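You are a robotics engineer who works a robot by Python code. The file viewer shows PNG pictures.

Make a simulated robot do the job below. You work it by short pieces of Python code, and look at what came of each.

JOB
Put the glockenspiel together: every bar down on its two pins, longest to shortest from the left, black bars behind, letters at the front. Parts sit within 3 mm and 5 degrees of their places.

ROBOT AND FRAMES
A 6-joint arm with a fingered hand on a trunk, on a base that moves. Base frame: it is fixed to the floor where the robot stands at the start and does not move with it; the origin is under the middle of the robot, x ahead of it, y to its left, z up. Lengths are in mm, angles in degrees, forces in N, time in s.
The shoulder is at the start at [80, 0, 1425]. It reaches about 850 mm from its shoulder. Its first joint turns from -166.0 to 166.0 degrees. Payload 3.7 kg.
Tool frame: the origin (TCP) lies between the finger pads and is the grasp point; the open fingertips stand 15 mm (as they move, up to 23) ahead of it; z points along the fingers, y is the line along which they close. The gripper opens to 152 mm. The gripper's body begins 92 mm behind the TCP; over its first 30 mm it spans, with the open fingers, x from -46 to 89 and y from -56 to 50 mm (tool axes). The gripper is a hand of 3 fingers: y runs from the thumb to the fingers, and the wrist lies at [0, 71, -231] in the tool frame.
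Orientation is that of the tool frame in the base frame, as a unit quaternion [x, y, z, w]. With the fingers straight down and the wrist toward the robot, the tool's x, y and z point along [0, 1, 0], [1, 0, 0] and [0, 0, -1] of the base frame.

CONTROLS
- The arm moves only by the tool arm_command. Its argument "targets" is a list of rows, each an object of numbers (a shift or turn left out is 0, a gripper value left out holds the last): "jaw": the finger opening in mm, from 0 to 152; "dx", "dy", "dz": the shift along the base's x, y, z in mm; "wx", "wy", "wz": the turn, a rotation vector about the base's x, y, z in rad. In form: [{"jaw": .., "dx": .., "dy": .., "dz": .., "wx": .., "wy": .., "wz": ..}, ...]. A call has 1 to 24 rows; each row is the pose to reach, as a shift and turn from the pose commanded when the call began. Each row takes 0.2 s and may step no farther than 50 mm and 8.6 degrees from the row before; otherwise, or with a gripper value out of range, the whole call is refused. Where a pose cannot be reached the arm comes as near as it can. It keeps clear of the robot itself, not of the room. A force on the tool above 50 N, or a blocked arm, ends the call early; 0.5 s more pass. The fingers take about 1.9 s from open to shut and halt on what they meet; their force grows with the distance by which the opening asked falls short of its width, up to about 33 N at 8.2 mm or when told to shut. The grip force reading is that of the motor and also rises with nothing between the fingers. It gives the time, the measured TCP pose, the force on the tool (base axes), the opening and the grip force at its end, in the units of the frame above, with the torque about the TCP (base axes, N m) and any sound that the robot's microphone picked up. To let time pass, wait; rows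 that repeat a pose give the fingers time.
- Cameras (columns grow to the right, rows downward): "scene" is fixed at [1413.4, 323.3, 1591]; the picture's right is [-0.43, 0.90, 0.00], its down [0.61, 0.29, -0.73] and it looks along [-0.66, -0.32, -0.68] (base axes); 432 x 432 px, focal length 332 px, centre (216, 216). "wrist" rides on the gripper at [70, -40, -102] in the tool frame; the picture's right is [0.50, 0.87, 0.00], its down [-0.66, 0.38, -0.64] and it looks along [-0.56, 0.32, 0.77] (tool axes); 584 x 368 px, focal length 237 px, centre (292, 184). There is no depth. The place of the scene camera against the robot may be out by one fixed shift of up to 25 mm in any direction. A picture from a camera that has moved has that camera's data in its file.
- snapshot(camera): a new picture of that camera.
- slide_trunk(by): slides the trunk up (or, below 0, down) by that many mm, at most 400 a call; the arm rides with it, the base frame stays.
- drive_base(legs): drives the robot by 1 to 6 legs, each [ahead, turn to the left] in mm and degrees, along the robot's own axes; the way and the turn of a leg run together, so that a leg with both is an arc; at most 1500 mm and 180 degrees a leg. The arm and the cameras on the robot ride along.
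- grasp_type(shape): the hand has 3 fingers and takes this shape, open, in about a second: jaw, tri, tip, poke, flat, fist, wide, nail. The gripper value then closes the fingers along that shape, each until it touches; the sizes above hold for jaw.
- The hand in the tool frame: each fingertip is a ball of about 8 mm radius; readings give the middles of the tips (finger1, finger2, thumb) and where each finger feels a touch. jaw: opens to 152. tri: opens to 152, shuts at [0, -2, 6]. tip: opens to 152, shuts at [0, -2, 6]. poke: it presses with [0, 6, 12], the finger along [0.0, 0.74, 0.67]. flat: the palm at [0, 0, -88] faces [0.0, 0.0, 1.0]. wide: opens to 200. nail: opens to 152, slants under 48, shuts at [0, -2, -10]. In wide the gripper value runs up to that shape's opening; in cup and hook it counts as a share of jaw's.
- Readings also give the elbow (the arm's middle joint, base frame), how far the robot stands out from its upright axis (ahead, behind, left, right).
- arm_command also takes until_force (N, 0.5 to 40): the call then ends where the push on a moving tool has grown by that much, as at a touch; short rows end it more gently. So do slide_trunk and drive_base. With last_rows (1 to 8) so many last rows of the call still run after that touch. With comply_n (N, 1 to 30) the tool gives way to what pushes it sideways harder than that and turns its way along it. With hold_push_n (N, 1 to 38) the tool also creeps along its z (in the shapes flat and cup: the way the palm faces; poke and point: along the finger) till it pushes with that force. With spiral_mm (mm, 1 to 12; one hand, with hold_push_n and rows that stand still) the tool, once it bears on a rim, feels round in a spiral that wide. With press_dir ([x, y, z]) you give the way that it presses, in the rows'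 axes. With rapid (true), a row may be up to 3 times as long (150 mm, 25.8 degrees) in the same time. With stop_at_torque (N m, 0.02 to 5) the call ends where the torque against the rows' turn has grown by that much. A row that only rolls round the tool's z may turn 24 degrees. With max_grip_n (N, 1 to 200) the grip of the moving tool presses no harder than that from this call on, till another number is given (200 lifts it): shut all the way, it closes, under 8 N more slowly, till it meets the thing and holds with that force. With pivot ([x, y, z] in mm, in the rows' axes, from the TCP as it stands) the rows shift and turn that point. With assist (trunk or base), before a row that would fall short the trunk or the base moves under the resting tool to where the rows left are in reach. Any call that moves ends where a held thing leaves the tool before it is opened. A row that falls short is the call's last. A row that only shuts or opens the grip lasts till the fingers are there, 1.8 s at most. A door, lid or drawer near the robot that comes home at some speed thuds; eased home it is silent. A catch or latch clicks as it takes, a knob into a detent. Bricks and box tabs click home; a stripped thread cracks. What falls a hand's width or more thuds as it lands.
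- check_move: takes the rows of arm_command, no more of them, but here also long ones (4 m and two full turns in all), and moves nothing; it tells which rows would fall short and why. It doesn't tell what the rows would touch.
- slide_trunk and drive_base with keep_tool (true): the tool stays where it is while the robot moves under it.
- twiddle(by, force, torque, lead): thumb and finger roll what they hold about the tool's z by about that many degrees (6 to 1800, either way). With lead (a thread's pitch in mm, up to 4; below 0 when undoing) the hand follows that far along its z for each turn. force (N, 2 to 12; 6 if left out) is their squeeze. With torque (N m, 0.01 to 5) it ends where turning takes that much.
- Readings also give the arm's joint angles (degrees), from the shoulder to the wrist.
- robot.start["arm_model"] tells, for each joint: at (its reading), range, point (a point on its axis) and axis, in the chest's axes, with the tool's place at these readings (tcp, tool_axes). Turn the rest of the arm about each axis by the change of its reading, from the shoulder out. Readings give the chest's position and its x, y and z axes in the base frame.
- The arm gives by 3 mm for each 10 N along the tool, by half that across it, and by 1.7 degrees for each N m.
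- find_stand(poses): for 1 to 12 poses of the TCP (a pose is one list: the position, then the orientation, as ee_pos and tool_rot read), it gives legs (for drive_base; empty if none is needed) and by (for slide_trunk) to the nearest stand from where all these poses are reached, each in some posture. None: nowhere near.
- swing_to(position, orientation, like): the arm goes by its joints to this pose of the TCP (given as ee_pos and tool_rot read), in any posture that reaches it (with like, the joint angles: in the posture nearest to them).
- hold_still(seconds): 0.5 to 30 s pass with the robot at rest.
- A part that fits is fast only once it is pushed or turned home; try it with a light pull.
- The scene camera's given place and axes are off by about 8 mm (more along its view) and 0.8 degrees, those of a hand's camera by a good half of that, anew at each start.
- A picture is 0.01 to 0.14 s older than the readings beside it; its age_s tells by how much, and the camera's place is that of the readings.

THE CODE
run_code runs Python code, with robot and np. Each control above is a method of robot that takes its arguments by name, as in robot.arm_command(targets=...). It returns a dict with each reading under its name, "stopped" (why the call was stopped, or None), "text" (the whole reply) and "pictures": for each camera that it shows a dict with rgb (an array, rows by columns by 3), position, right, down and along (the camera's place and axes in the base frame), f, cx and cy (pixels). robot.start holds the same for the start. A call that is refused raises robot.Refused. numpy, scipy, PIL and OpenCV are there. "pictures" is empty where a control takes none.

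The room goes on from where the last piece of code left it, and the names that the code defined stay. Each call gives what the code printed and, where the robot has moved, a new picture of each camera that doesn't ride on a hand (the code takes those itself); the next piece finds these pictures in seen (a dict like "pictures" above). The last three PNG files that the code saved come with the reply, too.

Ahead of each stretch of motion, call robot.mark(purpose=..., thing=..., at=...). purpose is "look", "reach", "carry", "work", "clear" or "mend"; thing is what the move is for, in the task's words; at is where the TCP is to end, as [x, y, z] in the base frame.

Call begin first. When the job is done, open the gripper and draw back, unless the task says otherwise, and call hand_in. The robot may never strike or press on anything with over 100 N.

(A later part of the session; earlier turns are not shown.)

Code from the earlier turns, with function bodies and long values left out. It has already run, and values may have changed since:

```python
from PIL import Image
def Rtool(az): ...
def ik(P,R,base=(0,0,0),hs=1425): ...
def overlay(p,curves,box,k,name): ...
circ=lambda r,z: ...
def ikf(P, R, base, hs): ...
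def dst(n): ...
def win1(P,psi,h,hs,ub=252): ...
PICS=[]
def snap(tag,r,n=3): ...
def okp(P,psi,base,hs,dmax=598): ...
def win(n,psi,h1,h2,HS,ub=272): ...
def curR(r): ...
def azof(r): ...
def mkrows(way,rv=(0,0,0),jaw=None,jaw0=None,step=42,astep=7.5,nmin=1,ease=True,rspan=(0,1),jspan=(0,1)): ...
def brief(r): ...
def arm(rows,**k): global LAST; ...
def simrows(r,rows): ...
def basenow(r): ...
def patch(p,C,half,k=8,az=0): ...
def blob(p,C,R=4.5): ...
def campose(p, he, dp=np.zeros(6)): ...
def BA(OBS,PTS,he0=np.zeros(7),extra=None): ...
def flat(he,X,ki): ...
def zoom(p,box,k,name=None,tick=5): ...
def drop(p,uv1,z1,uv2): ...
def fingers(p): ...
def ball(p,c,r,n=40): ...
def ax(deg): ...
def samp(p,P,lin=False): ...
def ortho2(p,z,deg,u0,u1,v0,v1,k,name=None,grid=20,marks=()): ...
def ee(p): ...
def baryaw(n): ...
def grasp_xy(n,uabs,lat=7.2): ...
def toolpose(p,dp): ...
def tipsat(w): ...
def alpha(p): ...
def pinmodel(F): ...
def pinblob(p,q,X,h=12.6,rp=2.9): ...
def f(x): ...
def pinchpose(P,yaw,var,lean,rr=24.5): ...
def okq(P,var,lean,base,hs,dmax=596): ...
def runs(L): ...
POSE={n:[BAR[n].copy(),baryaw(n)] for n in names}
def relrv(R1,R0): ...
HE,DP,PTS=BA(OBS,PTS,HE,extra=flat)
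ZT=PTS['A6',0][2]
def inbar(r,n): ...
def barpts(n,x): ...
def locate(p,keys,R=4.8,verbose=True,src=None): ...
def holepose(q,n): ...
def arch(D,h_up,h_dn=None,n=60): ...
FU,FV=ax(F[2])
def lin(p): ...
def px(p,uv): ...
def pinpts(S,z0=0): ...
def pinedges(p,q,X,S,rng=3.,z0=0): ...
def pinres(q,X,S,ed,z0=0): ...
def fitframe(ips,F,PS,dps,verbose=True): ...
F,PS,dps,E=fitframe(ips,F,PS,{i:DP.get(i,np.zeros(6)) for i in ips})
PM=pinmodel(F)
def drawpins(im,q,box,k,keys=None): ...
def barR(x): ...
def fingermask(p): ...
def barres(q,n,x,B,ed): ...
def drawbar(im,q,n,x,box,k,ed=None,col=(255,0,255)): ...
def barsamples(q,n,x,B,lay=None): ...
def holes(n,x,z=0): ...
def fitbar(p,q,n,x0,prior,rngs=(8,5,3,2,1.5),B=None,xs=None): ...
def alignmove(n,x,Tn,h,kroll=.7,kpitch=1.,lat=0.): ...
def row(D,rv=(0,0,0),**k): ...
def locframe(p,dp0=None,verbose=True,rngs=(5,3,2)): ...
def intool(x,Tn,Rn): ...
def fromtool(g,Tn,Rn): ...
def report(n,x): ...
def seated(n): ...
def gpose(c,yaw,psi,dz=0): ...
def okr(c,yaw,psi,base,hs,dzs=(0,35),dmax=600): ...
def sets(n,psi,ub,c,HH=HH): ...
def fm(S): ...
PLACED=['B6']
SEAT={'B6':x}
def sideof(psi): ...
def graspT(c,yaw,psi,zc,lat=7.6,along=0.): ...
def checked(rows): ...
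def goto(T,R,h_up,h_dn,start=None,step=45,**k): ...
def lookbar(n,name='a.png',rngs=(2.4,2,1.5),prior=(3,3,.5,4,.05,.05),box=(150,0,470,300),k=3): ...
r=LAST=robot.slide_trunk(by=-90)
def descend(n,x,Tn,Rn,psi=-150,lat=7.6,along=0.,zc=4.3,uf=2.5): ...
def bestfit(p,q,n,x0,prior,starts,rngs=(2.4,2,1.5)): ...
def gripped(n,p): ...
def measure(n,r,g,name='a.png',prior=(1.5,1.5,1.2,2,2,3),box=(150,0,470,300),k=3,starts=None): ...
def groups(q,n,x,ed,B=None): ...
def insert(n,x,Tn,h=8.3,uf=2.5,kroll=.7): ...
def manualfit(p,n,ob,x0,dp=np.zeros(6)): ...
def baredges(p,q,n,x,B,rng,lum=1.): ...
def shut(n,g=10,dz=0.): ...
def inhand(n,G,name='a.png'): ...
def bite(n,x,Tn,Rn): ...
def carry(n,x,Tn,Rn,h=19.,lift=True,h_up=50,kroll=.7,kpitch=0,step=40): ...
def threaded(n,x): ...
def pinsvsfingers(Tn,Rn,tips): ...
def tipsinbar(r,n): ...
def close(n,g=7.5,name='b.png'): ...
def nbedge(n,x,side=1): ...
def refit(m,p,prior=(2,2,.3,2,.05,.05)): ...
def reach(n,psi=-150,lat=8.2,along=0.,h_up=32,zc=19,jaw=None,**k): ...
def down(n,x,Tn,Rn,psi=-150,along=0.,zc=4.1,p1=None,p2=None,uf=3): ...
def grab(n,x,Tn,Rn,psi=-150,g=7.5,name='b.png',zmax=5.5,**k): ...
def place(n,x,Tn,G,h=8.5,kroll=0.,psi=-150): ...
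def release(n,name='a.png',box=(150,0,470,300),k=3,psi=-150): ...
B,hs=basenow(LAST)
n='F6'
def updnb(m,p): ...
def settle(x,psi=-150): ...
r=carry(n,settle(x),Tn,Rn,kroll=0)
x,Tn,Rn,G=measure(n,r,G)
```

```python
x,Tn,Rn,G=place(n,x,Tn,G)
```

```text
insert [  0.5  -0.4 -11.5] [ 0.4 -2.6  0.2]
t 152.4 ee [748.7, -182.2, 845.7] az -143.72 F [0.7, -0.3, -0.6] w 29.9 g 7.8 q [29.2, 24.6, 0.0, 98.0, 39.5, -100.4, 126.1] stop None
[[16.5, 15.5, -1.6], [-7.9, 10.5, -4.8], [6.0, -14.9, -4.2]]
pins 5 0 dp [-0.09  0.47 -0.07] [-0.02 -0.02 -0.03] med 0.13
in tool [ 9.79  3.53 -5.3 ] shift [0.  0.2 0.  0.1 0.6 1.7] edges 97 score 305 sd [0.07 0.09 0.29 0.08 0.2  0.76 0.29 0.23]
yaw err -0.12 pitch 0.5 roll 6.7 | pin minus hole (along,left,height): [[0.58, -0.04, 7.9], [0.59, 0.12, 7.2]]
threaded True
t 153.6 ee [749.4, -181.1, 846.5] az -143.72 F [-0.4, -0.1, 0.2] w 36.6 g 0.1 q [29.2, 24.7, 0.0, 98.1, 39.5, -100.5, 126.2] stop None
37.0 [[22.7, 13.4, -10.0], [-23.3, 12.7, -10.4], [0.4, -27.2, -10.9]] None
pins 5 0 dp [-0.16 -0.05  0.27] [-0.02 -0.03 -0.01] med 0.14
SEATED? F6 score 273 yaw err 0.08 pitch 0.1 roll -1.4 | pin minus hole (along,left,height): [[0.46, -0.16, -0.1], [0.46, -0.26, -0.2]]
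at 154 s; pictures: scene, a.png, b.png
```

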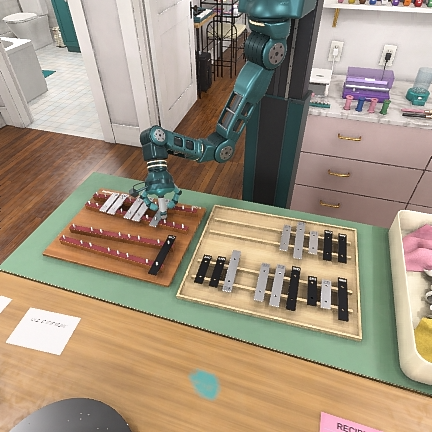

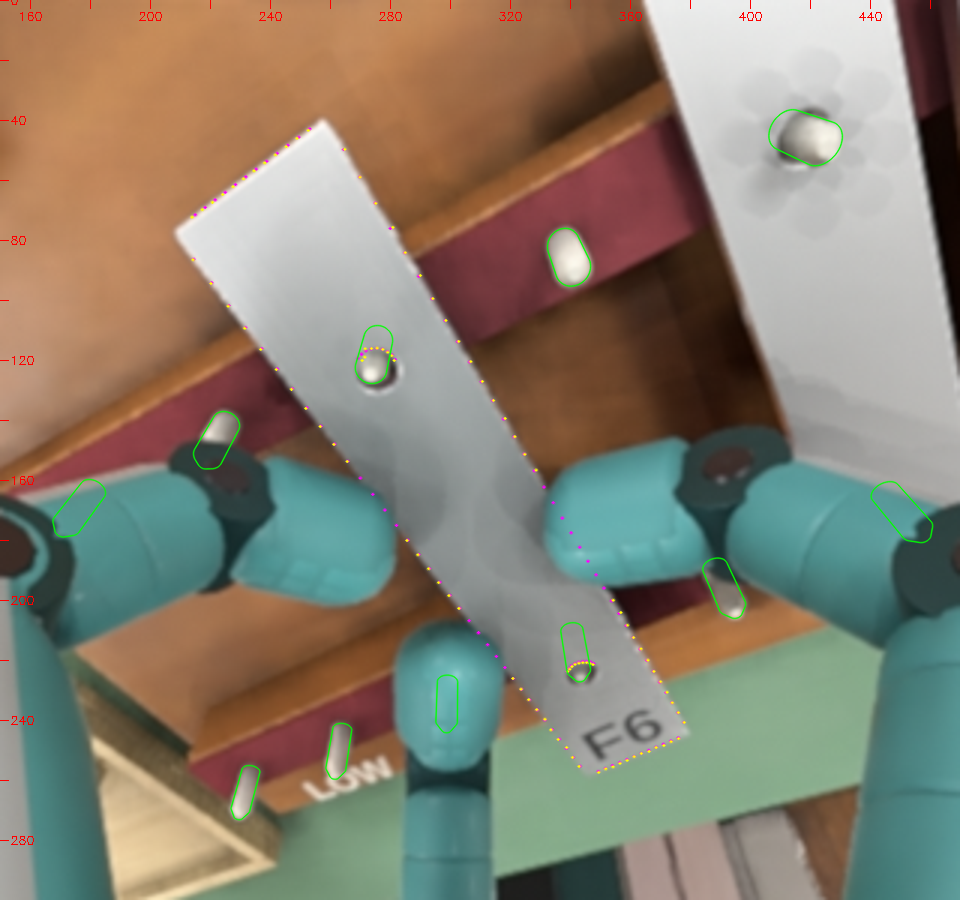

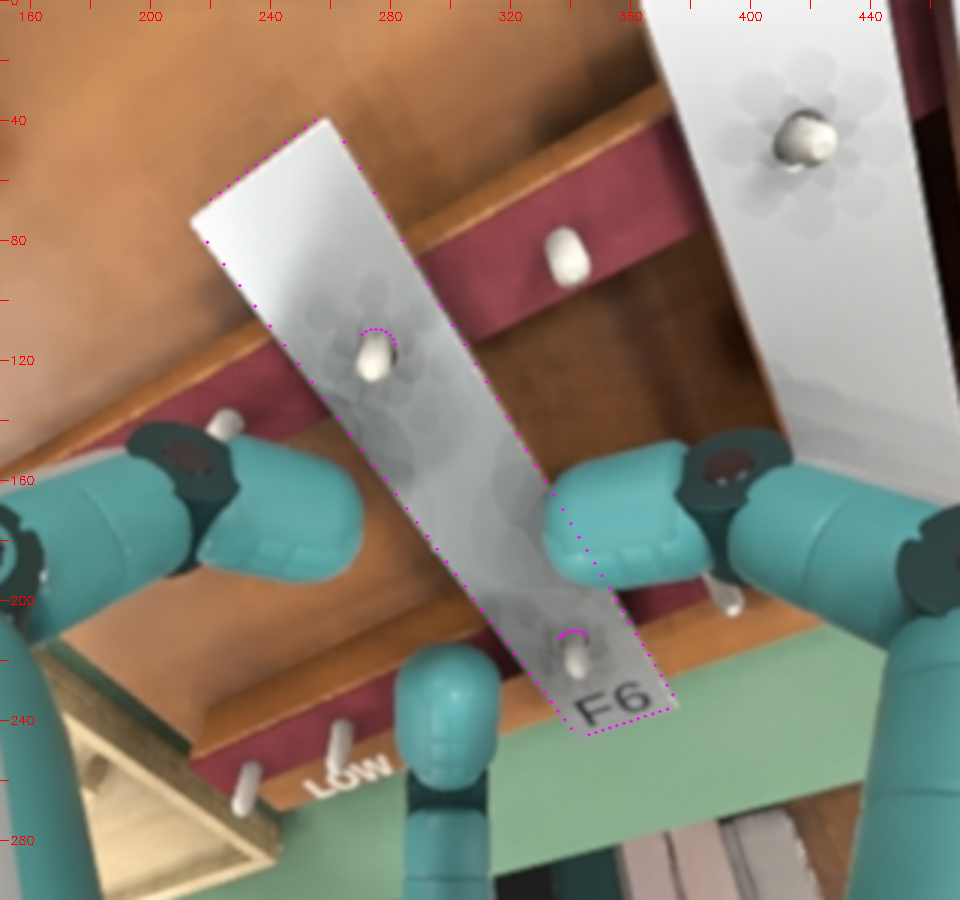

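```python
JAW=41.5
def pick(n,nb=(),along=1.2,psi=-150,**k):
    x,Tn,Rn=reach(n,psi=psi,along=along)
    for m in nb: updnb(m,PICS[-1])
    d=x[:2]-POSE[n][0][:2]
    if np.linalg.norm(d)>3: raise RuntimeError('look first')
    return grab(n,x,Tn,Rn,psi=psi,along=along,**k)
n='G6';x,Tn,Rn,G=pick(n,['E6'])
```

```text
t 156.4 ee [864.7, 209.2, 829.2] az -140.41 F [0.2, 0.8, -0.6] w 40.3 g 0.1 q [-22.9, 39.8, 0.0, 67.3, 13.6, -69.5, 159.5] stop None
[[25.2, 14.1, -9.8], [-25.5, 13.7, -9.7], [0.4, -28.8, -9.5]]
G6 seen minus map [-0.15  0.02 -0.81  0.07  0.02  0.  ] edges 109 score 319 med 0.45
 neighbour E6 [ 0.  -1.3  0.1 -0.3 -0.  -0. ] score 191 sd [0.11 0.15 0.23 0.08]
edge 29.9 pair 22.9 20.3 single -20.4
t 157.6 ee [863.5, 212.5, 819.9] az -140.41 F [-0.3, 0.7, -0.3] w 40.3 g 0.0 q [-23.1, 39.6, 0.0, 65.6, 13.6, -67.5, 159.3] stop None
descend [  0.    1.5 -11.4] [ 0.1 -0.2  0.1]
tips [[1.0, -21.5, 5.4], [-23.9, 22.7, 5.4], [25.8, 21.4, 5.1]] touch []
Traceback (most recent call last):
  File "code103", line 8, in <module>
    n='G6';x,Tn,Rn,G=pick(n,['E6'])
                     ~~~~^^^^^^^^^^
  File "code103", line 7, in pick
    return grab(n,x,Tn,Rn,psi=psi,along=along,**k)
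  File "code96", line 15, in grab
    if tb[:,2].mean()>zmax+(x[2]-ZT) or r['stopped']: raise RuntimeError('nails not down: %s'%tb.round(1))
                                                      ^^^^^^^^^^^^^^^^^^^^^^^^^^^^^^^^^^^^^^^^^^^^^^^^^^^^
RuntimeError: nails not down: [[  1.  -21.5   5.4]
 [-23.9  22.7   5.4]
 [ 25.8  21.4   5.1]]
at 158 s; pictures: scene, a.png
```

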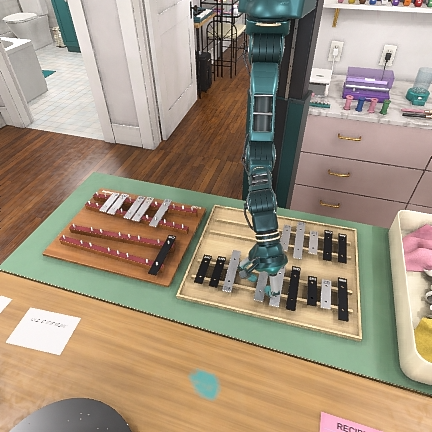

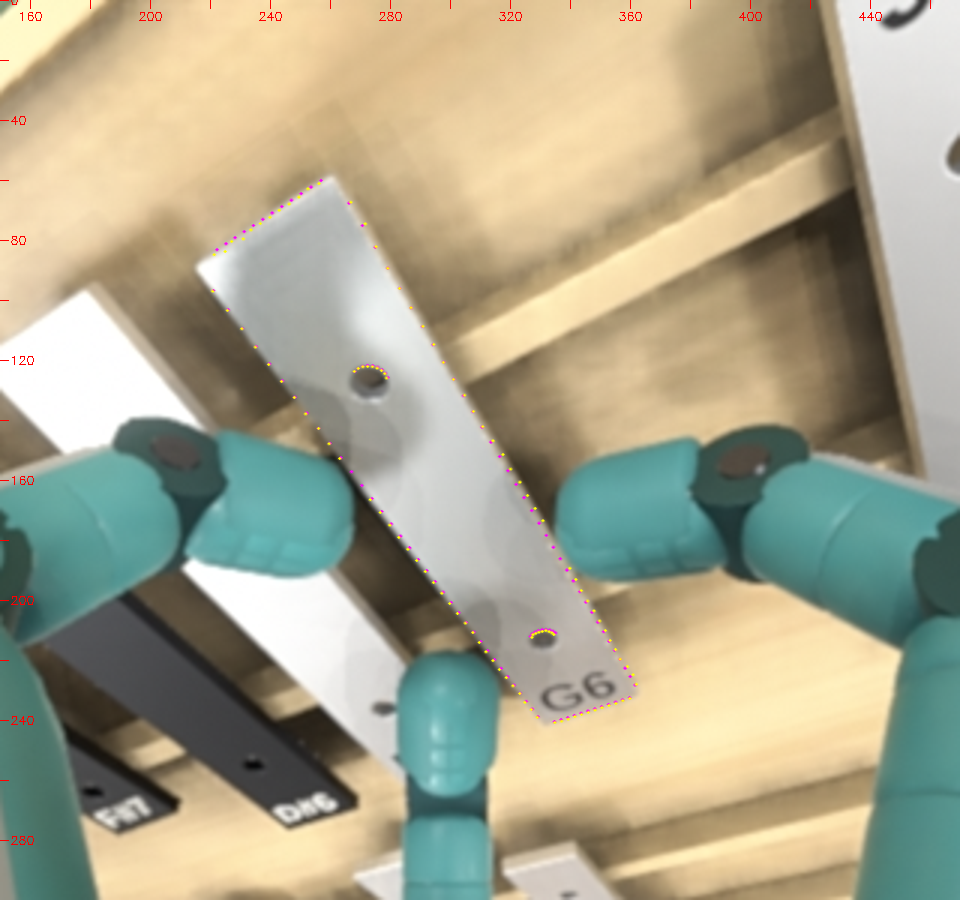

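```python
TRACK=[]
_cum=np.zeros(3)
def arm(rows,**k):
    global LAST,_cum
    e0=np.array(LAST['ee_pos']);LAST=robot.arm_command(targets=rows,**k);brief(LAST)
    d=np.array([rows[-1].get(a,0) for a in('dx','dy','dz')]);de=np.array(LAST['ee_pos'])-e0-d
    TRACK.append((d,de,LAST['stopped'],LAST['ft_force']));print('   arm error change',de.round(1));return LAST
def close(n,g=7.5,name='b.png',pre=None):
    D=np.zeros(3) if pre is None else pre
    r=arm(([] if pre is None else [row(D)])+[row(D,jaw=0.)]*3,max_grip_n=g);inbar(r,n)
    p=snap('grip'+n,r);x,Tn,Rn=gripped(n,p);bite(n,x,Tn,Rn);box=(150,0,470,300)
    if name: Image.fromarray(drawbar(zoom(p,box,3,None,20),campose(p,HE),n,x,box,3)).save(name)
    if sum(t is not None for t in (r.get('touch') or []))<3: print('!!! fewer than three touches')
    return x,Tn,Rn,intool(x,Tn,Rn)
def grab(n,x,Tn,Rn,psi=-150,g=7.5,name='b.png',zc=4.1,**k):
    r,x=down(n,x,Tn,Rn,psi,zc=zc,**k);tb=tipsinbar(r,n);ez=tb[:,2].mean()-(x[2]-ZT)-zc
    free=not any(t is not None for t in (r.get('touch') or [])) and r['ft_force'][2]<1.8
    if r['stopped'] or ez>2.4 or (ez>1.2 and not free): raise RuntimeError('nails not down: %s'%tb.round(1))
    pre=None
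    if abs(ez)>.8 and (free or ez<0): pre=np.array([0,0,-ez*.85])-ax(x[3])[1]*sideof(psi)*max(ez,0)*.7
    return close(n,g,name,pre)
a_,b_=ax(POSE[n][1])
x,Tn,Rn,G=close(n,pre=np.array([0,0,-1.3])-b_*1.2)
```

```text
t 159.2 ee [863.5, 212.7, 819.4] az -140.41 F [-0.2, 0.1, 2.6] w 30.2 g 7.1 q [-23.2, 39.6, 0.0, 65.4, 13.6, -67.3, 159.2] stop None
   arm error change [-0.2  1.4  0.8]
tips [[0.4, -19.5, 3.4], [-16.2, 17.4, 6.8], [19.1, 17.9, 6.1]] touch [[-1.7, -14.2, -2.6], [-14.1, 11.3, -2.0], [16.5, 11.4, -1.9]]
gripped: moved by [ 0.8 -3.   0.3  1.1  0.   3.7] score 300 in tool [ 8.1  6.4 -4.5]
touch in bar axes [[-1.2, -11.7, -1.5], [-13.1, 14.0, -2.6], [17.5, 13.6, -2.4]]
at 159 s; pictures: scene, b.png
```

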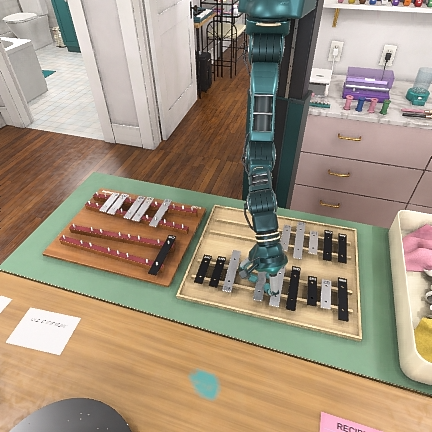

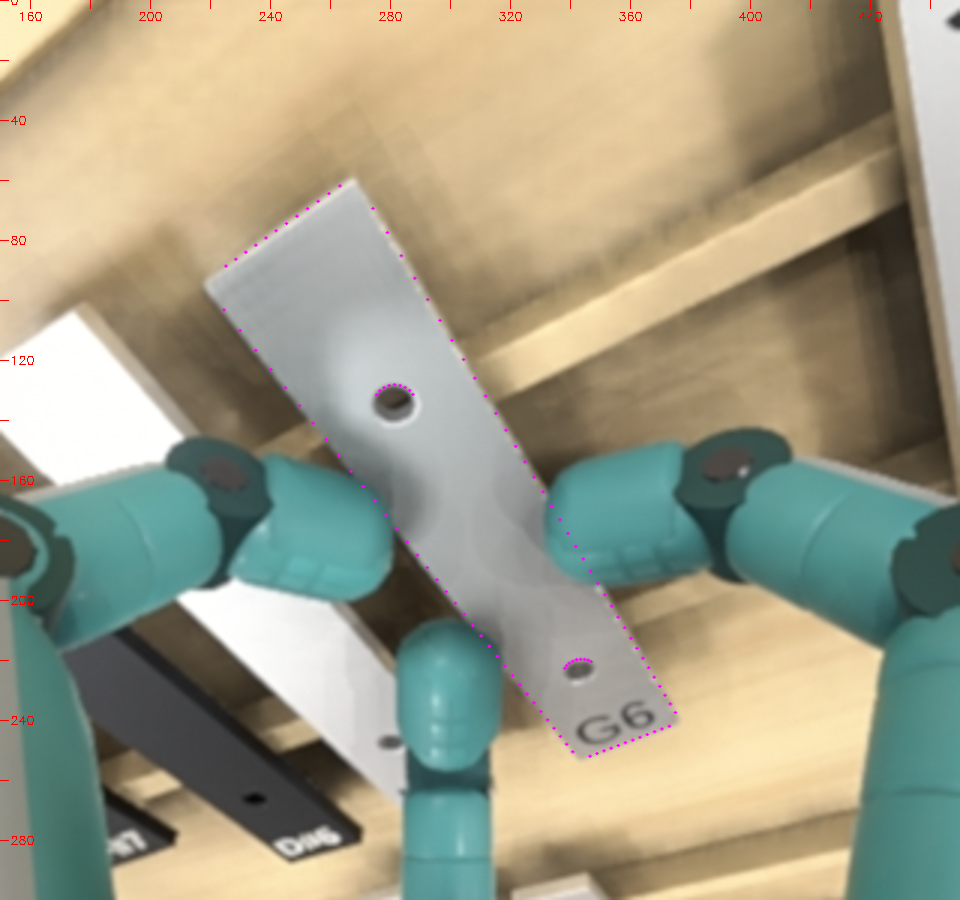

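```python
robot.mark(purpose='carry',thing='bar '+n,at=(seated(n)[:3]+[0,8,4]).round().tolist())
r=arm([row([0,0,2.5]),row([0,0,7.])]);print(r['fingertips'])
x,Tn,Rn,G=inhand(n,G)
```

```text
t 160.0 ee [863.6, 210.1, 826.5] az -140.41 F [-0.1, 0.6, -0.3] w 29.6 g 7.5 q [-23.1, 39.7, 0.0, 66.5, 13.6, -68.5, 159.4] stop None
   arm error change [ 0.1 -2.6  0.1]
[[23.3, 13.8, -8.3], [-16.9, 9.8, -11.7], [0.2, -21.1, -11.0]]
[863.9 200.2 829.9  10.7   0.8   6.5] [ 8.2  6.7 -4.1] 289 {'s+': 0.4, 'e+': 0.26, 'h+': 0.25, 's-': 0.38, 'e-': 0.39, 'h-': 0.53}
touch in bar axes [[-1.5, -11.1, -2.0], [-11.8, 13.1, -2.9], [18.4, 13.3, -1.6]]
at 160 s; pictures: scene, a.png
```

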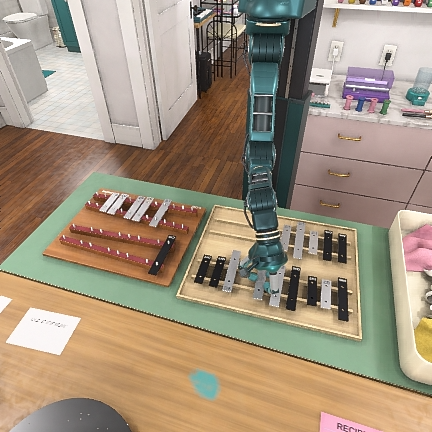

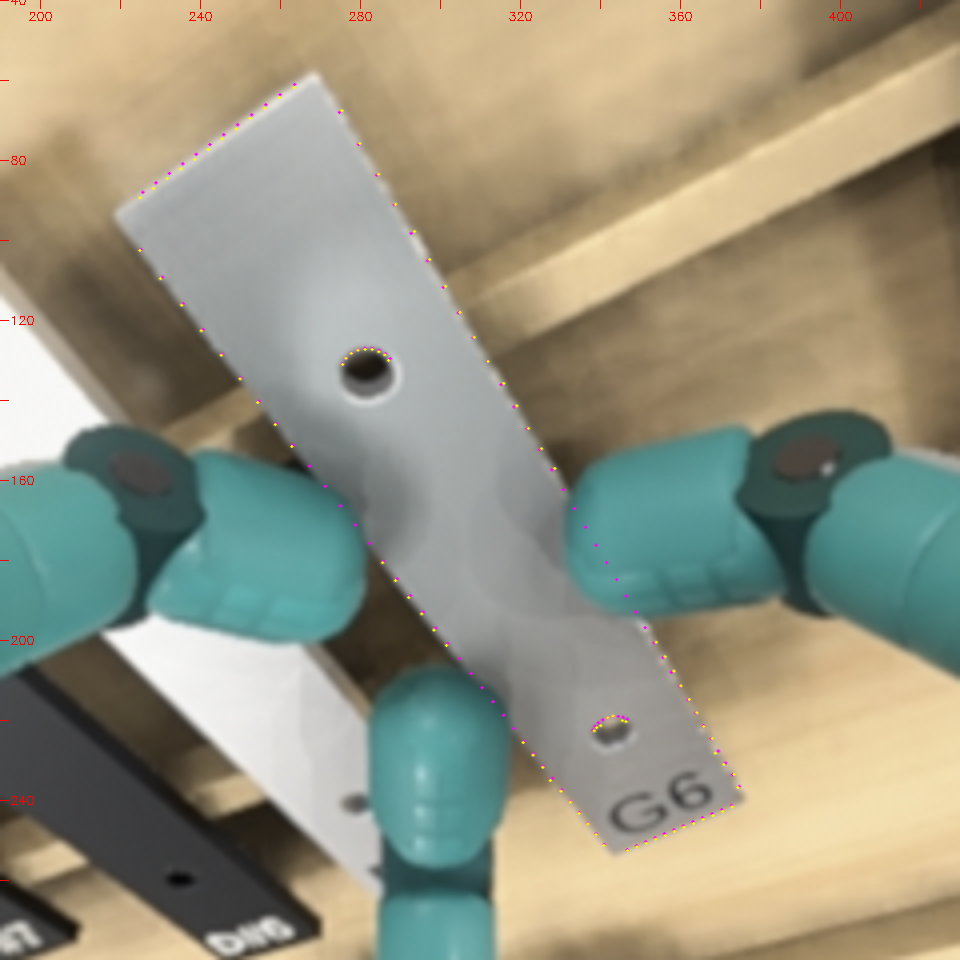

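```python
r=carry(n,x,Tn,Rn,kroll=0,lift=False,h_up=45)
x,Tn,Rn,G=measure(n,r,G);bite(n,x,Tn,Rn)
```

```text
t 163.2 ee [757.1, -214.4, 859.0] az -142.98 F [-0.3, 0.9, -0.6] w 29.4 g 7.3 q [31.1, 30.5, 0.0, 91.4, 38.7, -103.3, 124.1] stop None
   arm error change [-0.1 -0.6  0.6]
[[23.3, 13.8, -8.3], [-16.9, 9.8, -11.7], [-0.1, -22.2, -11.2]] [[17.0, 14.0, -1.0], [-10.2, 10.6, -3.2], [6.0, -15.3, -4.0]]
pins 4 0 dp [-0.14  0.29  0.37] [-0.03  0.01 -0.09] med 0.17
in tool [ 7.97  6.38 -4.43] shift [ 0.1  0.4  0.3  0.1  0.4 -0.1] edges 93 score 276 sd [0.11 0.09 0.3  0.07 0.19 0.76 0.45 0.34]
yaw err 0.07 pitch 0.8 roll 6.1 | pin minus hole (along,left,height): [[0.32, 0.18, 21.1], [0.33, 0.1, 20.1]]
touch in bar axes [[-2.3, -11.9, -2.2], [-12.4, 13.6, -3.0], [18.0, 12.1, -1.5]]
at 163 s; pictures: scene, a.png
```

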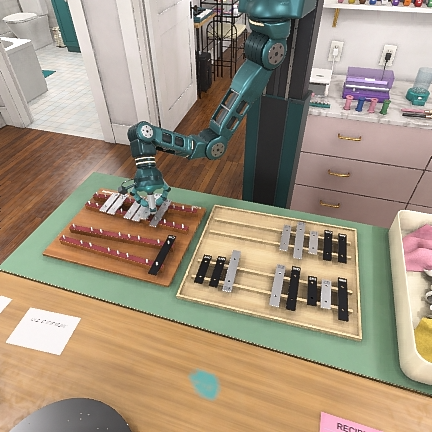

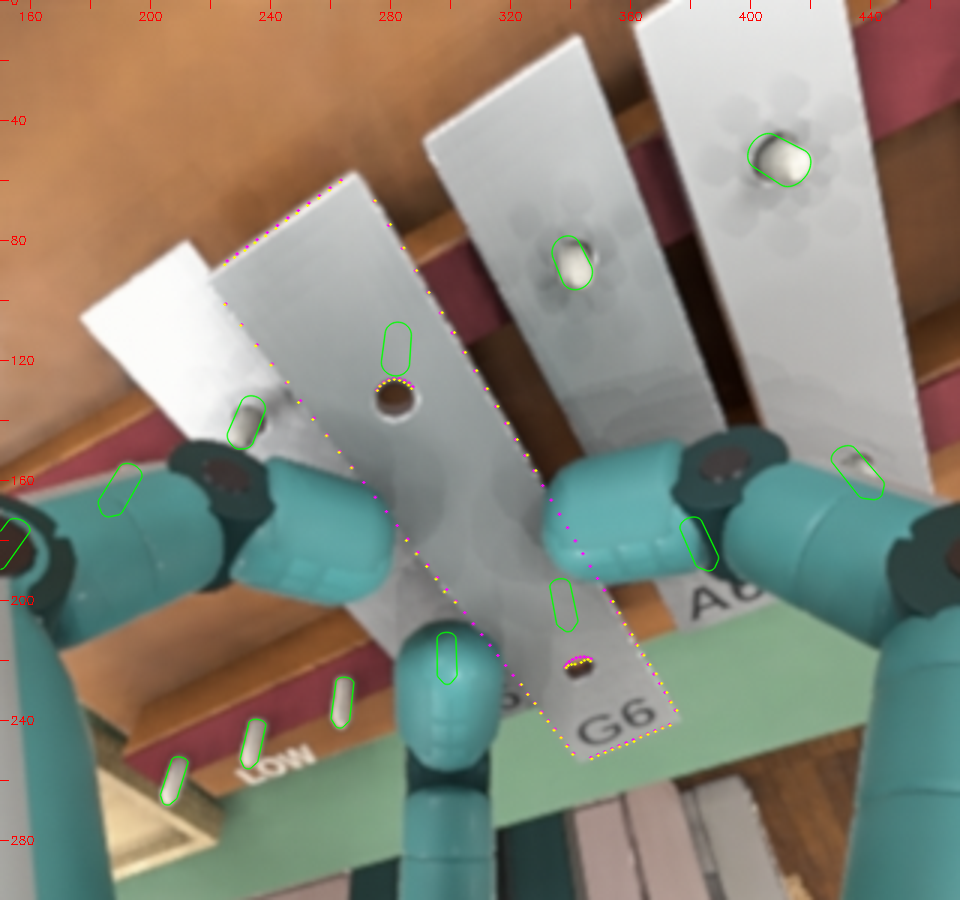

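```python
x,Tn,Rn,G=place(n,x,Tn,G)
```

```text
insert [  0.3   0.3 -12.1] [ 0.1 -0.8 -0.1]
t 165.1 ee [758.1, -212.6, 846.7] az -143.08 F [-1.8, -1.0, -2.2] w 28.9 g 7.5 q [31.2, 29.5, 0.0, 90.3, 39.0, -101.2, 122.8] stop stopped in row 6: the force on the tool changed by as much as was asked; the commanded pose now lies on the row's line, as far along as the tool got
   arm error change [ 0.7  1.5 -0.2]
[[17.3, 14.6, 0.0], [-9.0, 11.4, -3.3], [4.5, -15.5, -3.8]]
pins 4 0 dp [-0.18  0.1   0.9 ] [-0.    0.01 -0.03] med 0.14
in tool [ 8.55  6.25 -4.85] shift [ 0.4 -0.4  0.4  0.  -0.3  1.7] edges 95 score 329 sd [0.13 0.1  0.36 0.07 0.2  0.73 0.27 0.28]
yaw err 0.07 pitch 0.0 roll 8.1 | pin minus hole (along,left,height): [[-0.62, -0.43, 9.6], [-0.62, -0.52, 9.6]]
threaded True
t 166.5 ee [758.6, -213.0, 848.1] az -142.97 F [-0.7, -0.6, -0.1] w 38.2 g 0.0 q [31.3, 29.7, 0.0, 90.3, 39.1, -101.3, 122.7] stop None
   arm error change [0.3 0.8 0.6]
38.16013293927555 [[24.6, 13.9, -10.5], [-24.2, 13.7, -10.2], [0.3, -28.0, -9.9]] None
pins 5 0 dp [-0.18  0.02  0.84] [-0.05  0.02 -0.04] med 0.17
SEATED? G6 score 325 yaw err -0.03 pitch 0.2 roll -0.0 | pin minus hole (along,left,height): [[-0.47, -0.27, -0.3], [-0.47, -0.23, -0.5]]
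at 167 s; pictures: scene, a.png, b.png
```

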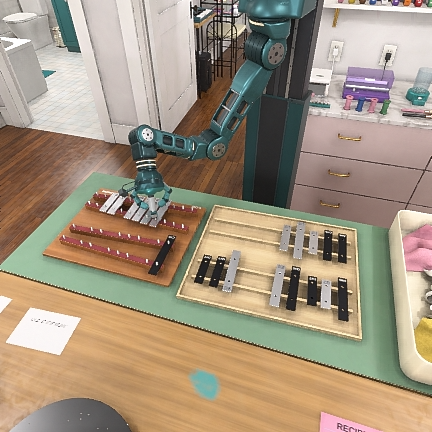

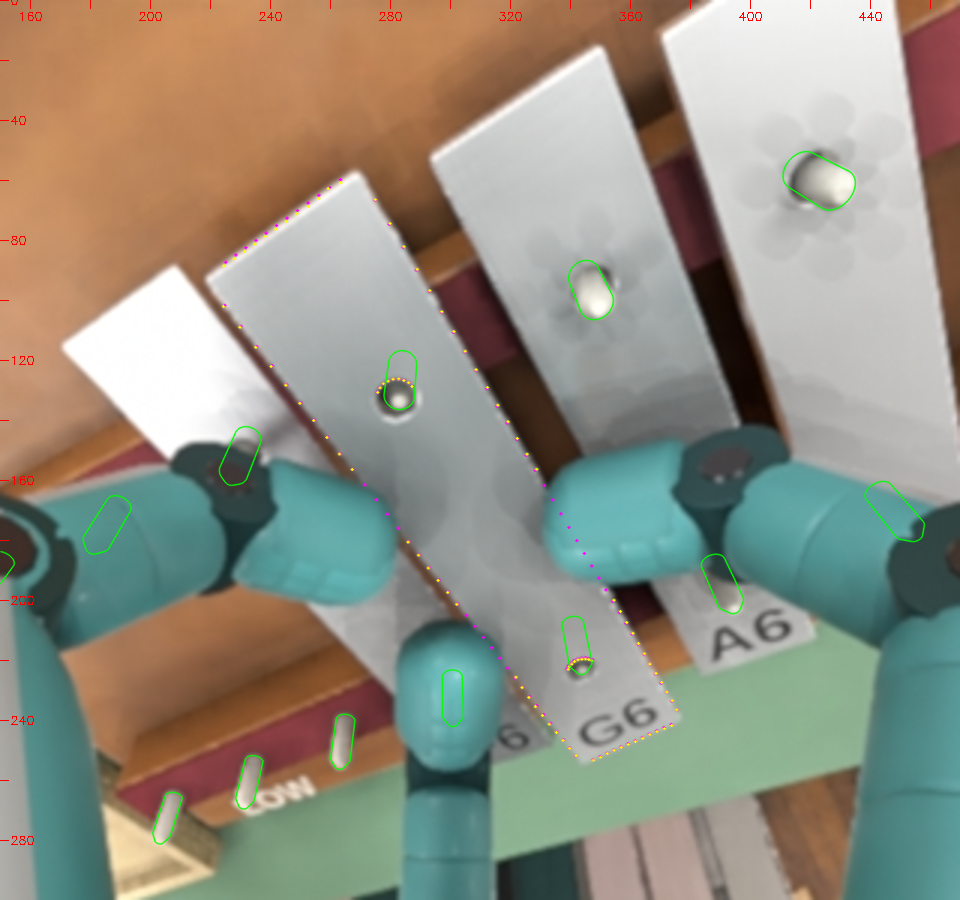

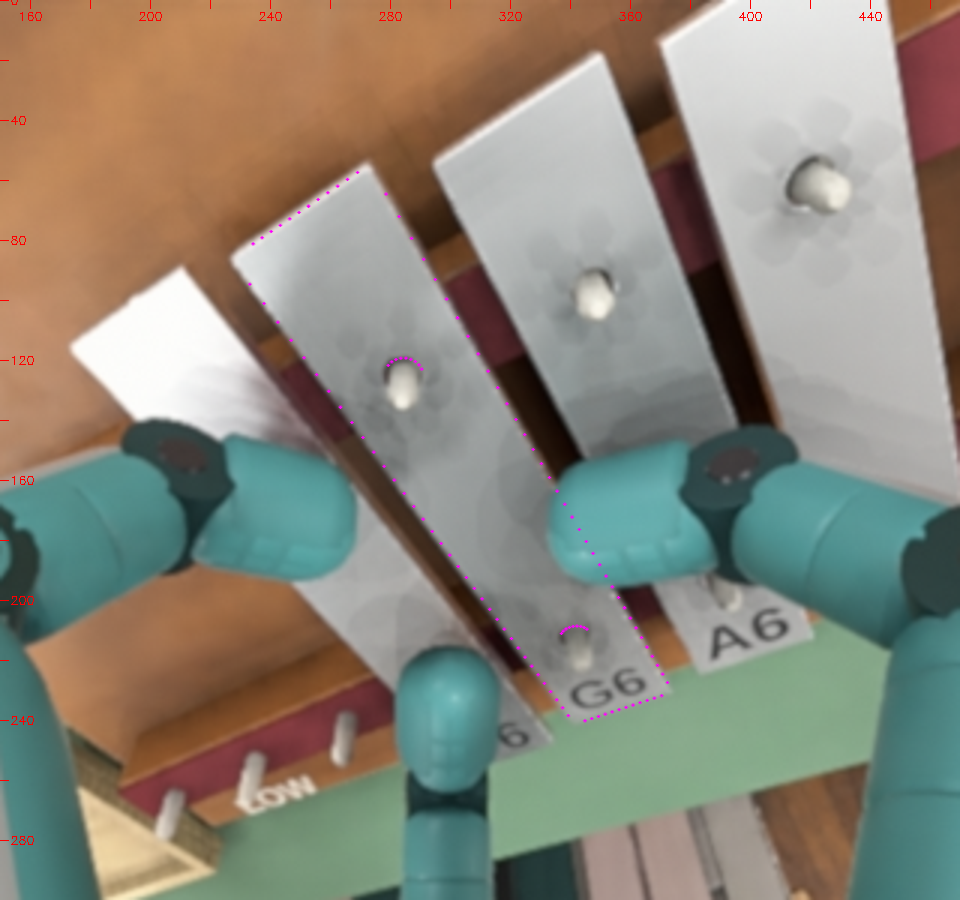

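```python
JAW=41.5
n='E6';x,Tn,Rn,G=pick(n,['D#6'],zc=3.9)
```

```text
t 169.7 ee [856.9, 254.2, 833.6] az -141.44 F [-0.4, -0.1, -0.3] w 40.3 g 0.1 q [-28.1, 42.1, 0.0, 63.6, 9.6, -66.8, 165.6] stop None
   arm error change [-0.3 -1.5  0.3]
[[25.4, 14.2, -10.0], [-24.1, 14.2, -10.0], [-0.3, -29.2, -9.9]]
E6 seen minus map [-0.43 -0.11  0.06  0.07  0.   -0.  ] edges 101 score 311 med 0.43
 neighbour D#6 [-0.3 -1.   0.1 -0.6 -0.   0. ] score 116 sd [0.11 0.22 0.33 0.1 ]
edge 31.3 pair 23.3 21.0 single -20.1
t 171.0 ee [855.7, 254.7, 818.6] az -141.54 F [0.2, 0.4, -0.1] w 40.3 g 0.0 q [-28.1, 41.3, 0.0, 61.9, 9.8, -64.2, 165.1] stop None
   arm error change [-0.8  0.9  0.5]
descend [ -0.4  -0.4 -15.5] [ 0.1 -0.   0.1]
tips [[0.3, -21.6, 4.2], [-24.3, 21.3, 4.2], [25.2, 22.2, 4.3]] touch []
t 172.3 ee [856.2, 255.1, 819.1] az -141.54 F [0.7, 0.1, 0.5] w 32.0 g 7.4 q [-28.1, 41.3, 0.0, 62.0, 9.8, -64.3, 165.1] stop None
   arm error change [0.5 0.4 0.5]
tips [[-0.5, -17.5, 4.8], [-19.6, 18.8, 5.1], [21.8, 18.9, 5.9]] touch [[-1.9, -13.2, -2.6], [-15.5, 12.1, -1.8], [18.5, 12.1, -2.1]]
gripped: moved by [-0.  -1.5  1.5  1.4  0.1  1.1] score 310 in tool [ 7.8  5.5 -5.7]
touch in bar axes [[-1.8, -11.5, -2.8], [-14.7, 14.1, -2.6], [19.2, 13.2, -2.8]]
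at 172 s; pictures: scene, a.png, b.png
```

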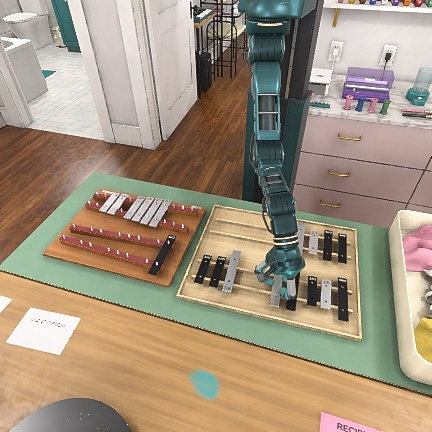

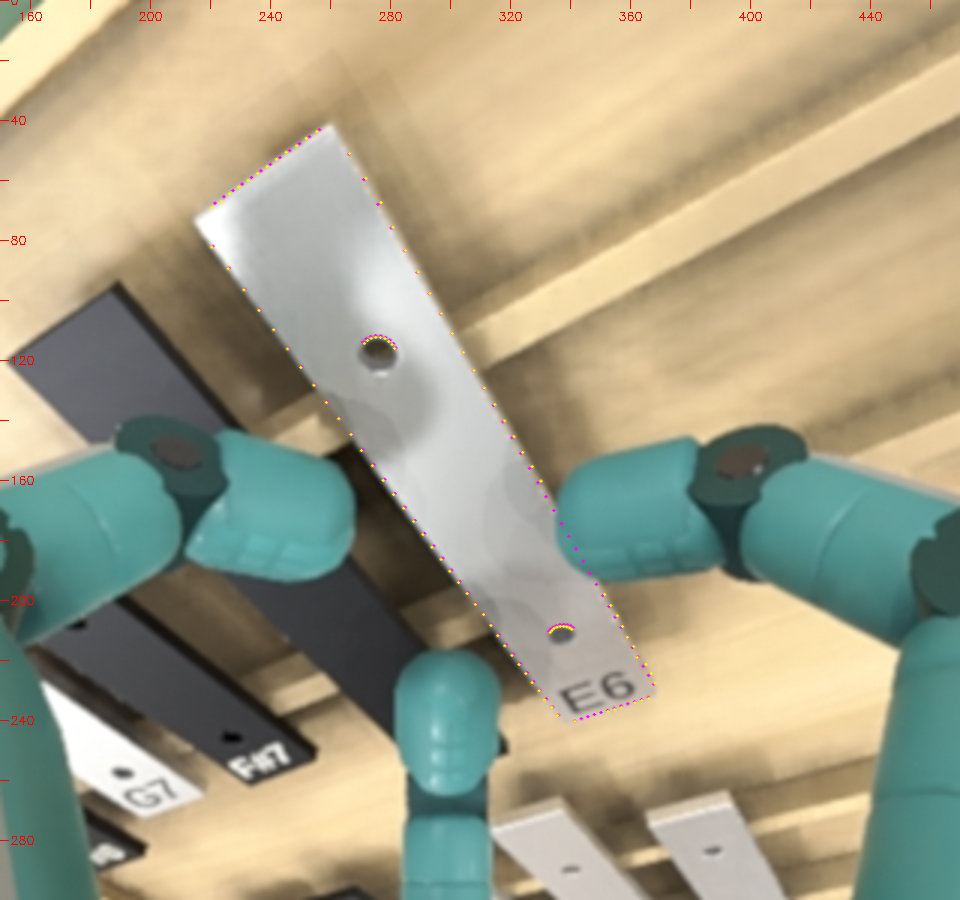

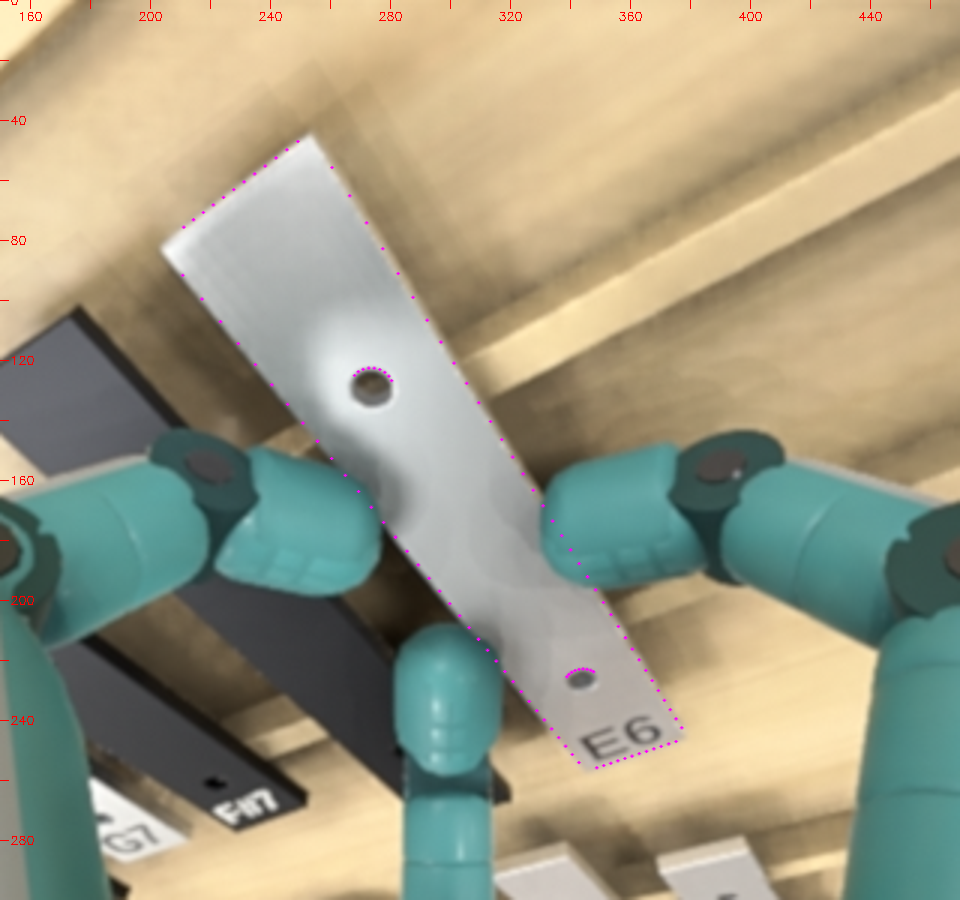

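```python
def bring(n,x,Tn,Rn,G,psi=-150,**k):
    r=carry(n,settle(x,psi),Tn,Rn,kroll=0,**k)
    x,Tn,Rn,G=measure(n,r,G,name='c.png');bite(n,x,Tn,Rn)
    e=np.array([PM[n,j]-h for j,h in enumerate(holes(n,x,-4.2))])
    if np.hypot(e[:,0],e[:,1]).max()>4 or abs(x[4])>4 or abs(x[5])>10 or sum(t is not None for t in r['touch'])<3: print('LOOK FIRST');return x,Tn,Rn,G
    return place(n,x,Tn,G,psi=psi)
x,Tn,Rn,G=bring(n,x,Tn,Rn,G)
```

```text
t 175.9 ee [747.5, -152.1, 855.4] az -143.39 F [0.1, 0.4, -1.2] w 30.6 g 5.5 q [24.6, 24.1, 0.0, 101.9, 36.6, -103.1, 131.5] stop None
   arm error change [ 0.5 -2.5 -0.2]
[[23.5, 12.6, -9.6], [-18.2, 10.1, -10.9], [0.0, -22.4, -11.9]] [[17.5, 14.2, -0.2], [-11.0, 12.5, -2.8], [4.9, -15.6, -3.9]]
pins 2 0 dp [-0.07  0.58  0.06] [ 0.01 -0.02  0.02] med 0.3
in tool [ 8.26  5.08 -5.76] shift [ 0.6 -0.1  0.  -0.4 -0.2  2.9] edges 97 score 307 sd [0.08 0.09 0.27 0.07 0.16 0.62 0.4  0.29]
yaw err -0.08 pitch 0.1 roll 3.8 | pin minus hole (along,left,height): [[-0.11, 0.69, 17.8], [-0.11, 0.8, 17.7]]
touch in bar axes [[-3.5, -12.8, -4.7], [-15.7, 13.1, -3.9], [16.5, 12.7, -2.7]]
insert [-0.2  0.8 -9.3] [ 0.  -0.1  0.1]
t 177.4 ee [746.9, -150.4, 845.9] az -143.39 F [0.2, -2.3, 0.0] w 30.8 g 7.5 q [24.3, 23.3, 0.0, 101.1, 36.1, -101.6, 130.6] stop None
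   arm error change [-0.4  0.9 -0.2]
[[16.1, 14.5, -0.5], [-9.9, 11.5, -1.8], [5.1, -16.0, -3.3]]
pins 2 0 dp [ 0.36  0.43 -0.19] [ 0.01 -0.01 -0.02] med 0.07
in tool [ 8.27  5.18 -5.58] shift [-0.1 -0.1 -0.2  0.2  0.7  1.4] edges 97 score 306 sd [0.09 0.1  0.31 0.08 0.18 0.69 0.25 0.18]
yaw err 0.04 pitch 0.7 roll 5.2 | pin minus hole (along,left,height): [[-0.42, -0.63, 8.7], [-0.41, -0.68, 7.8]]
threaded True
t 178.8 ee [746.6, -151.0, 844.8] az -143.39 F [-1.0, 0.6, -0.4] w 37.5 g 0.1 q [24.3, 23.4, 0.0, 101.1, 36.2, -101.7, 130.6] stop None
   arm error change [-0.5  0.6 -1.9]
37.32954153187518 [[23.5, 14.4, -9.9], [-23.7, 13.8, -9.6], [-0.2, -27.2, -9.9]] None
pins 2 0 dp [0.93 1.11 0.71] [ 0.02 -0.01  0.04] med 0.13
SEATED? E6 score 320 yaw err 0.36 pitch 0.1 roll -0.7 | pin minus hole (along,left,height): [[-0.14, -0.27, -0.4], [-0.14, -0.76, -0.5]]
at 179 s; pictures: scene, c.png, a.png, b.png
```

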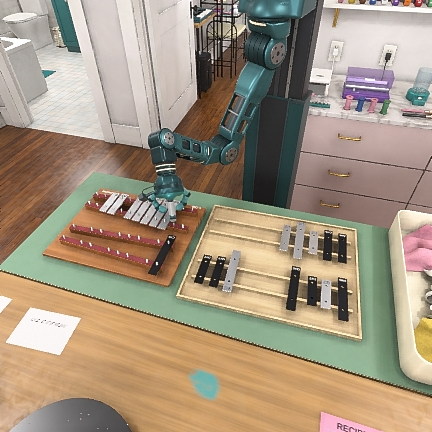

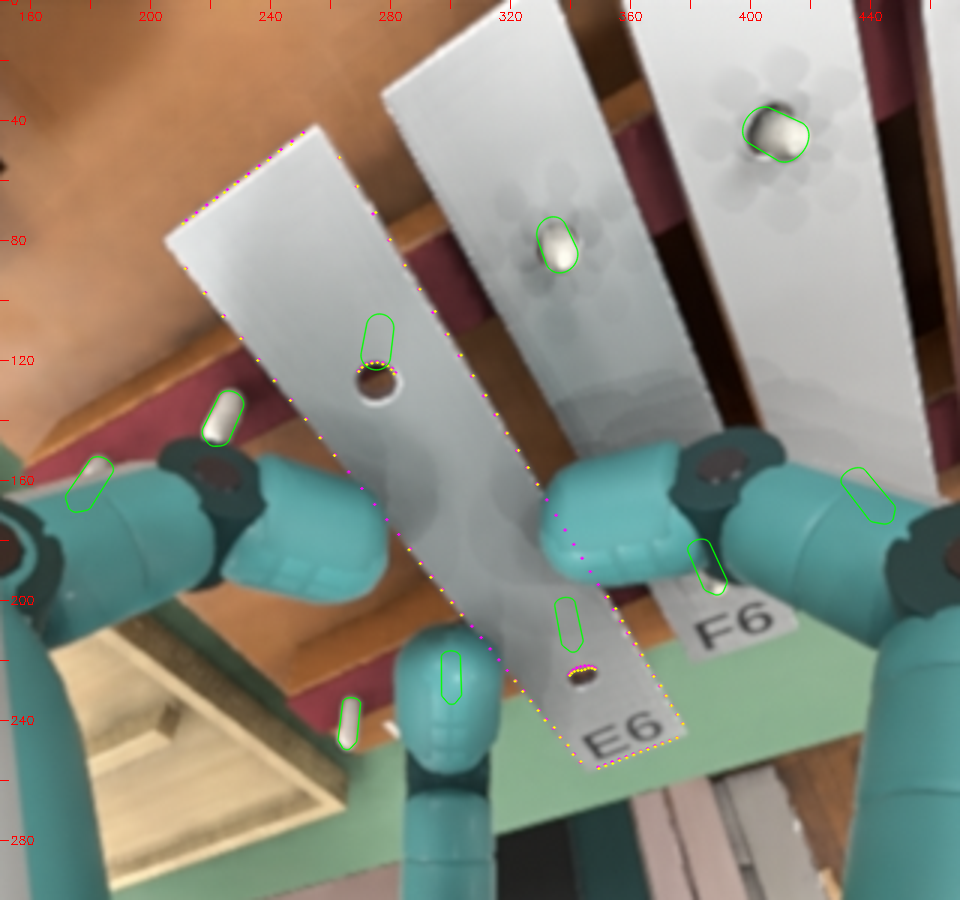

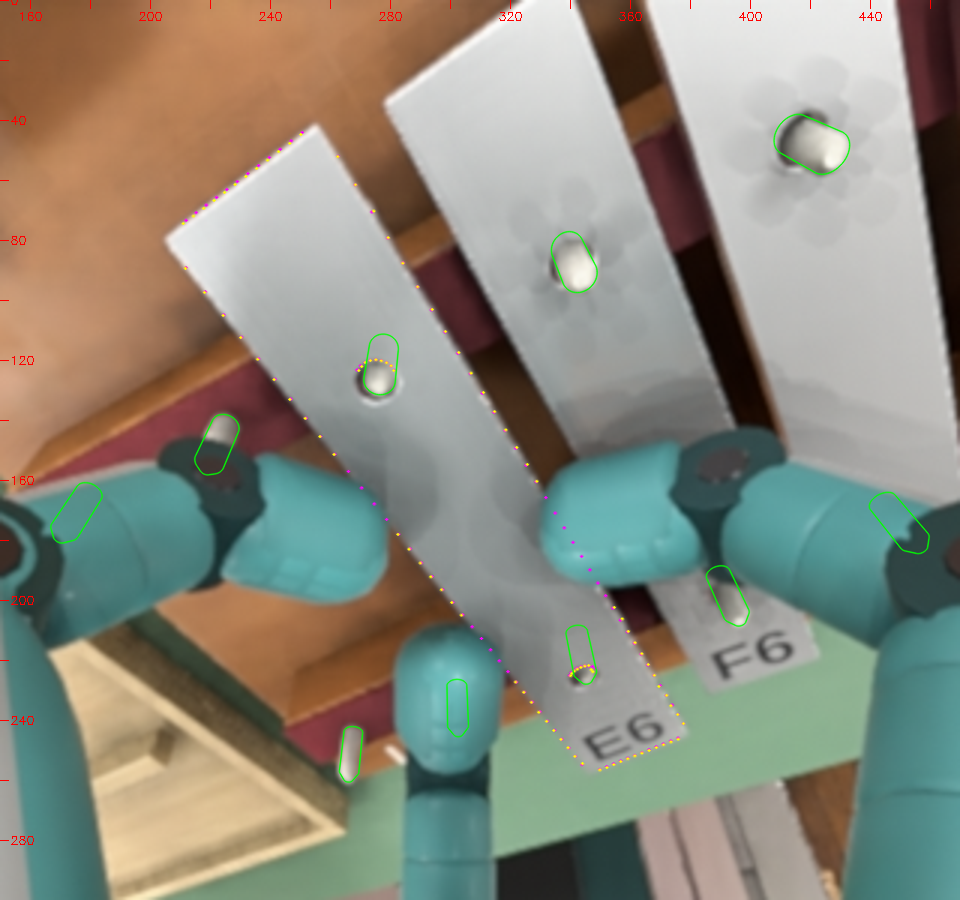

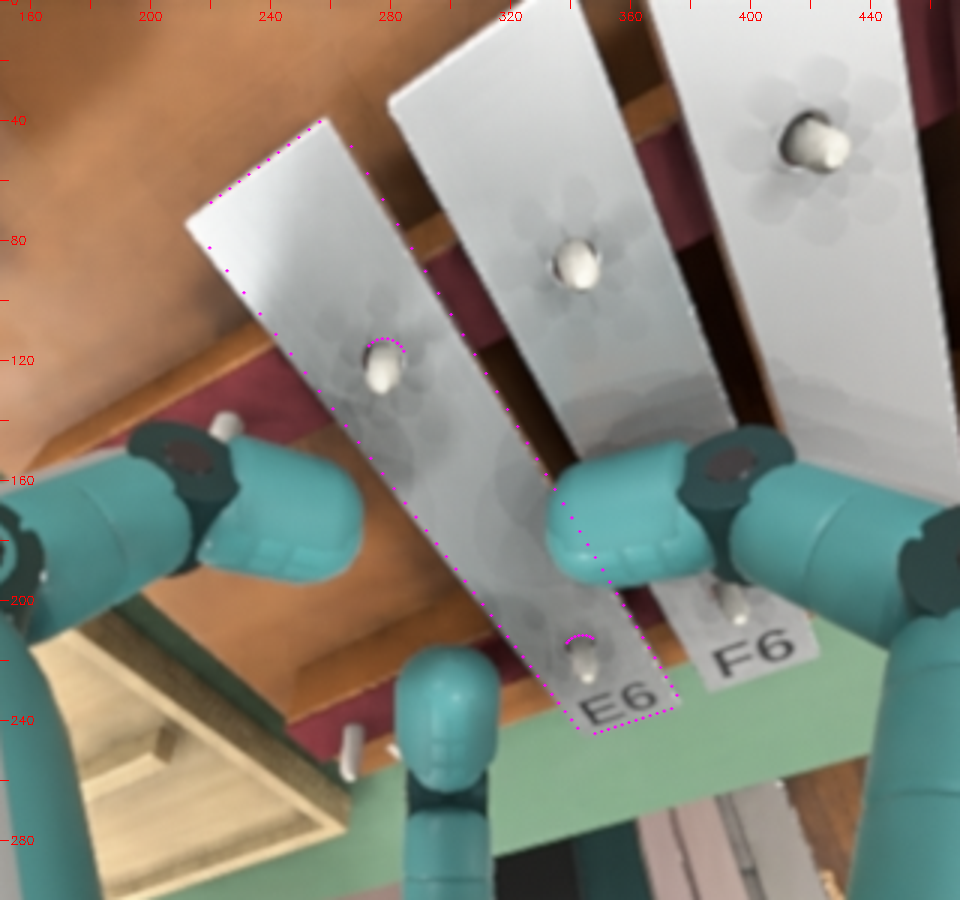

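```python
n='D#6';x,Tn,Rn=reach(n,along=1.2);print(nbedge(n,x));refit('F#7',PICS[-1]);refit('G7',PICS[-1])
```

```text
t 181.9 ee [847.2, 299.4, 834.7] az -140.41 F [-0.4, 0.8, 0.0] w 40.2 g 0.1 q [-32.7, 44.7, 0.0, 58.7, 7.5, -64.1, 169.0] stop None
   arm error change [-0.2  0.6  1.4]
[[25.1, 15.1, -9.9], [-25.3, 14.0, -10.2], [0.4, -28.7, -9.8]]
D#6 seen minus map [ 0.87 -0.67  0.25 -0.58  0.   -0.  ] edges 106 score 298 med 0.31
(array([36.87512494, 37.88772023, 38.90031553]), 'F#7')
 neighbour F#7 [-0.5 -1.2  0.1  0.9  0.  -0. ] score 100 sd [0.35 0.26 0.39 0.27]
 neighbour G7 [-0.6 -0.2 -1.2  0.2 -0.   0. ] score 269 sd [0.93 0.72 0.85 0.17]
at 182 s; pictures: scene, a.png
```

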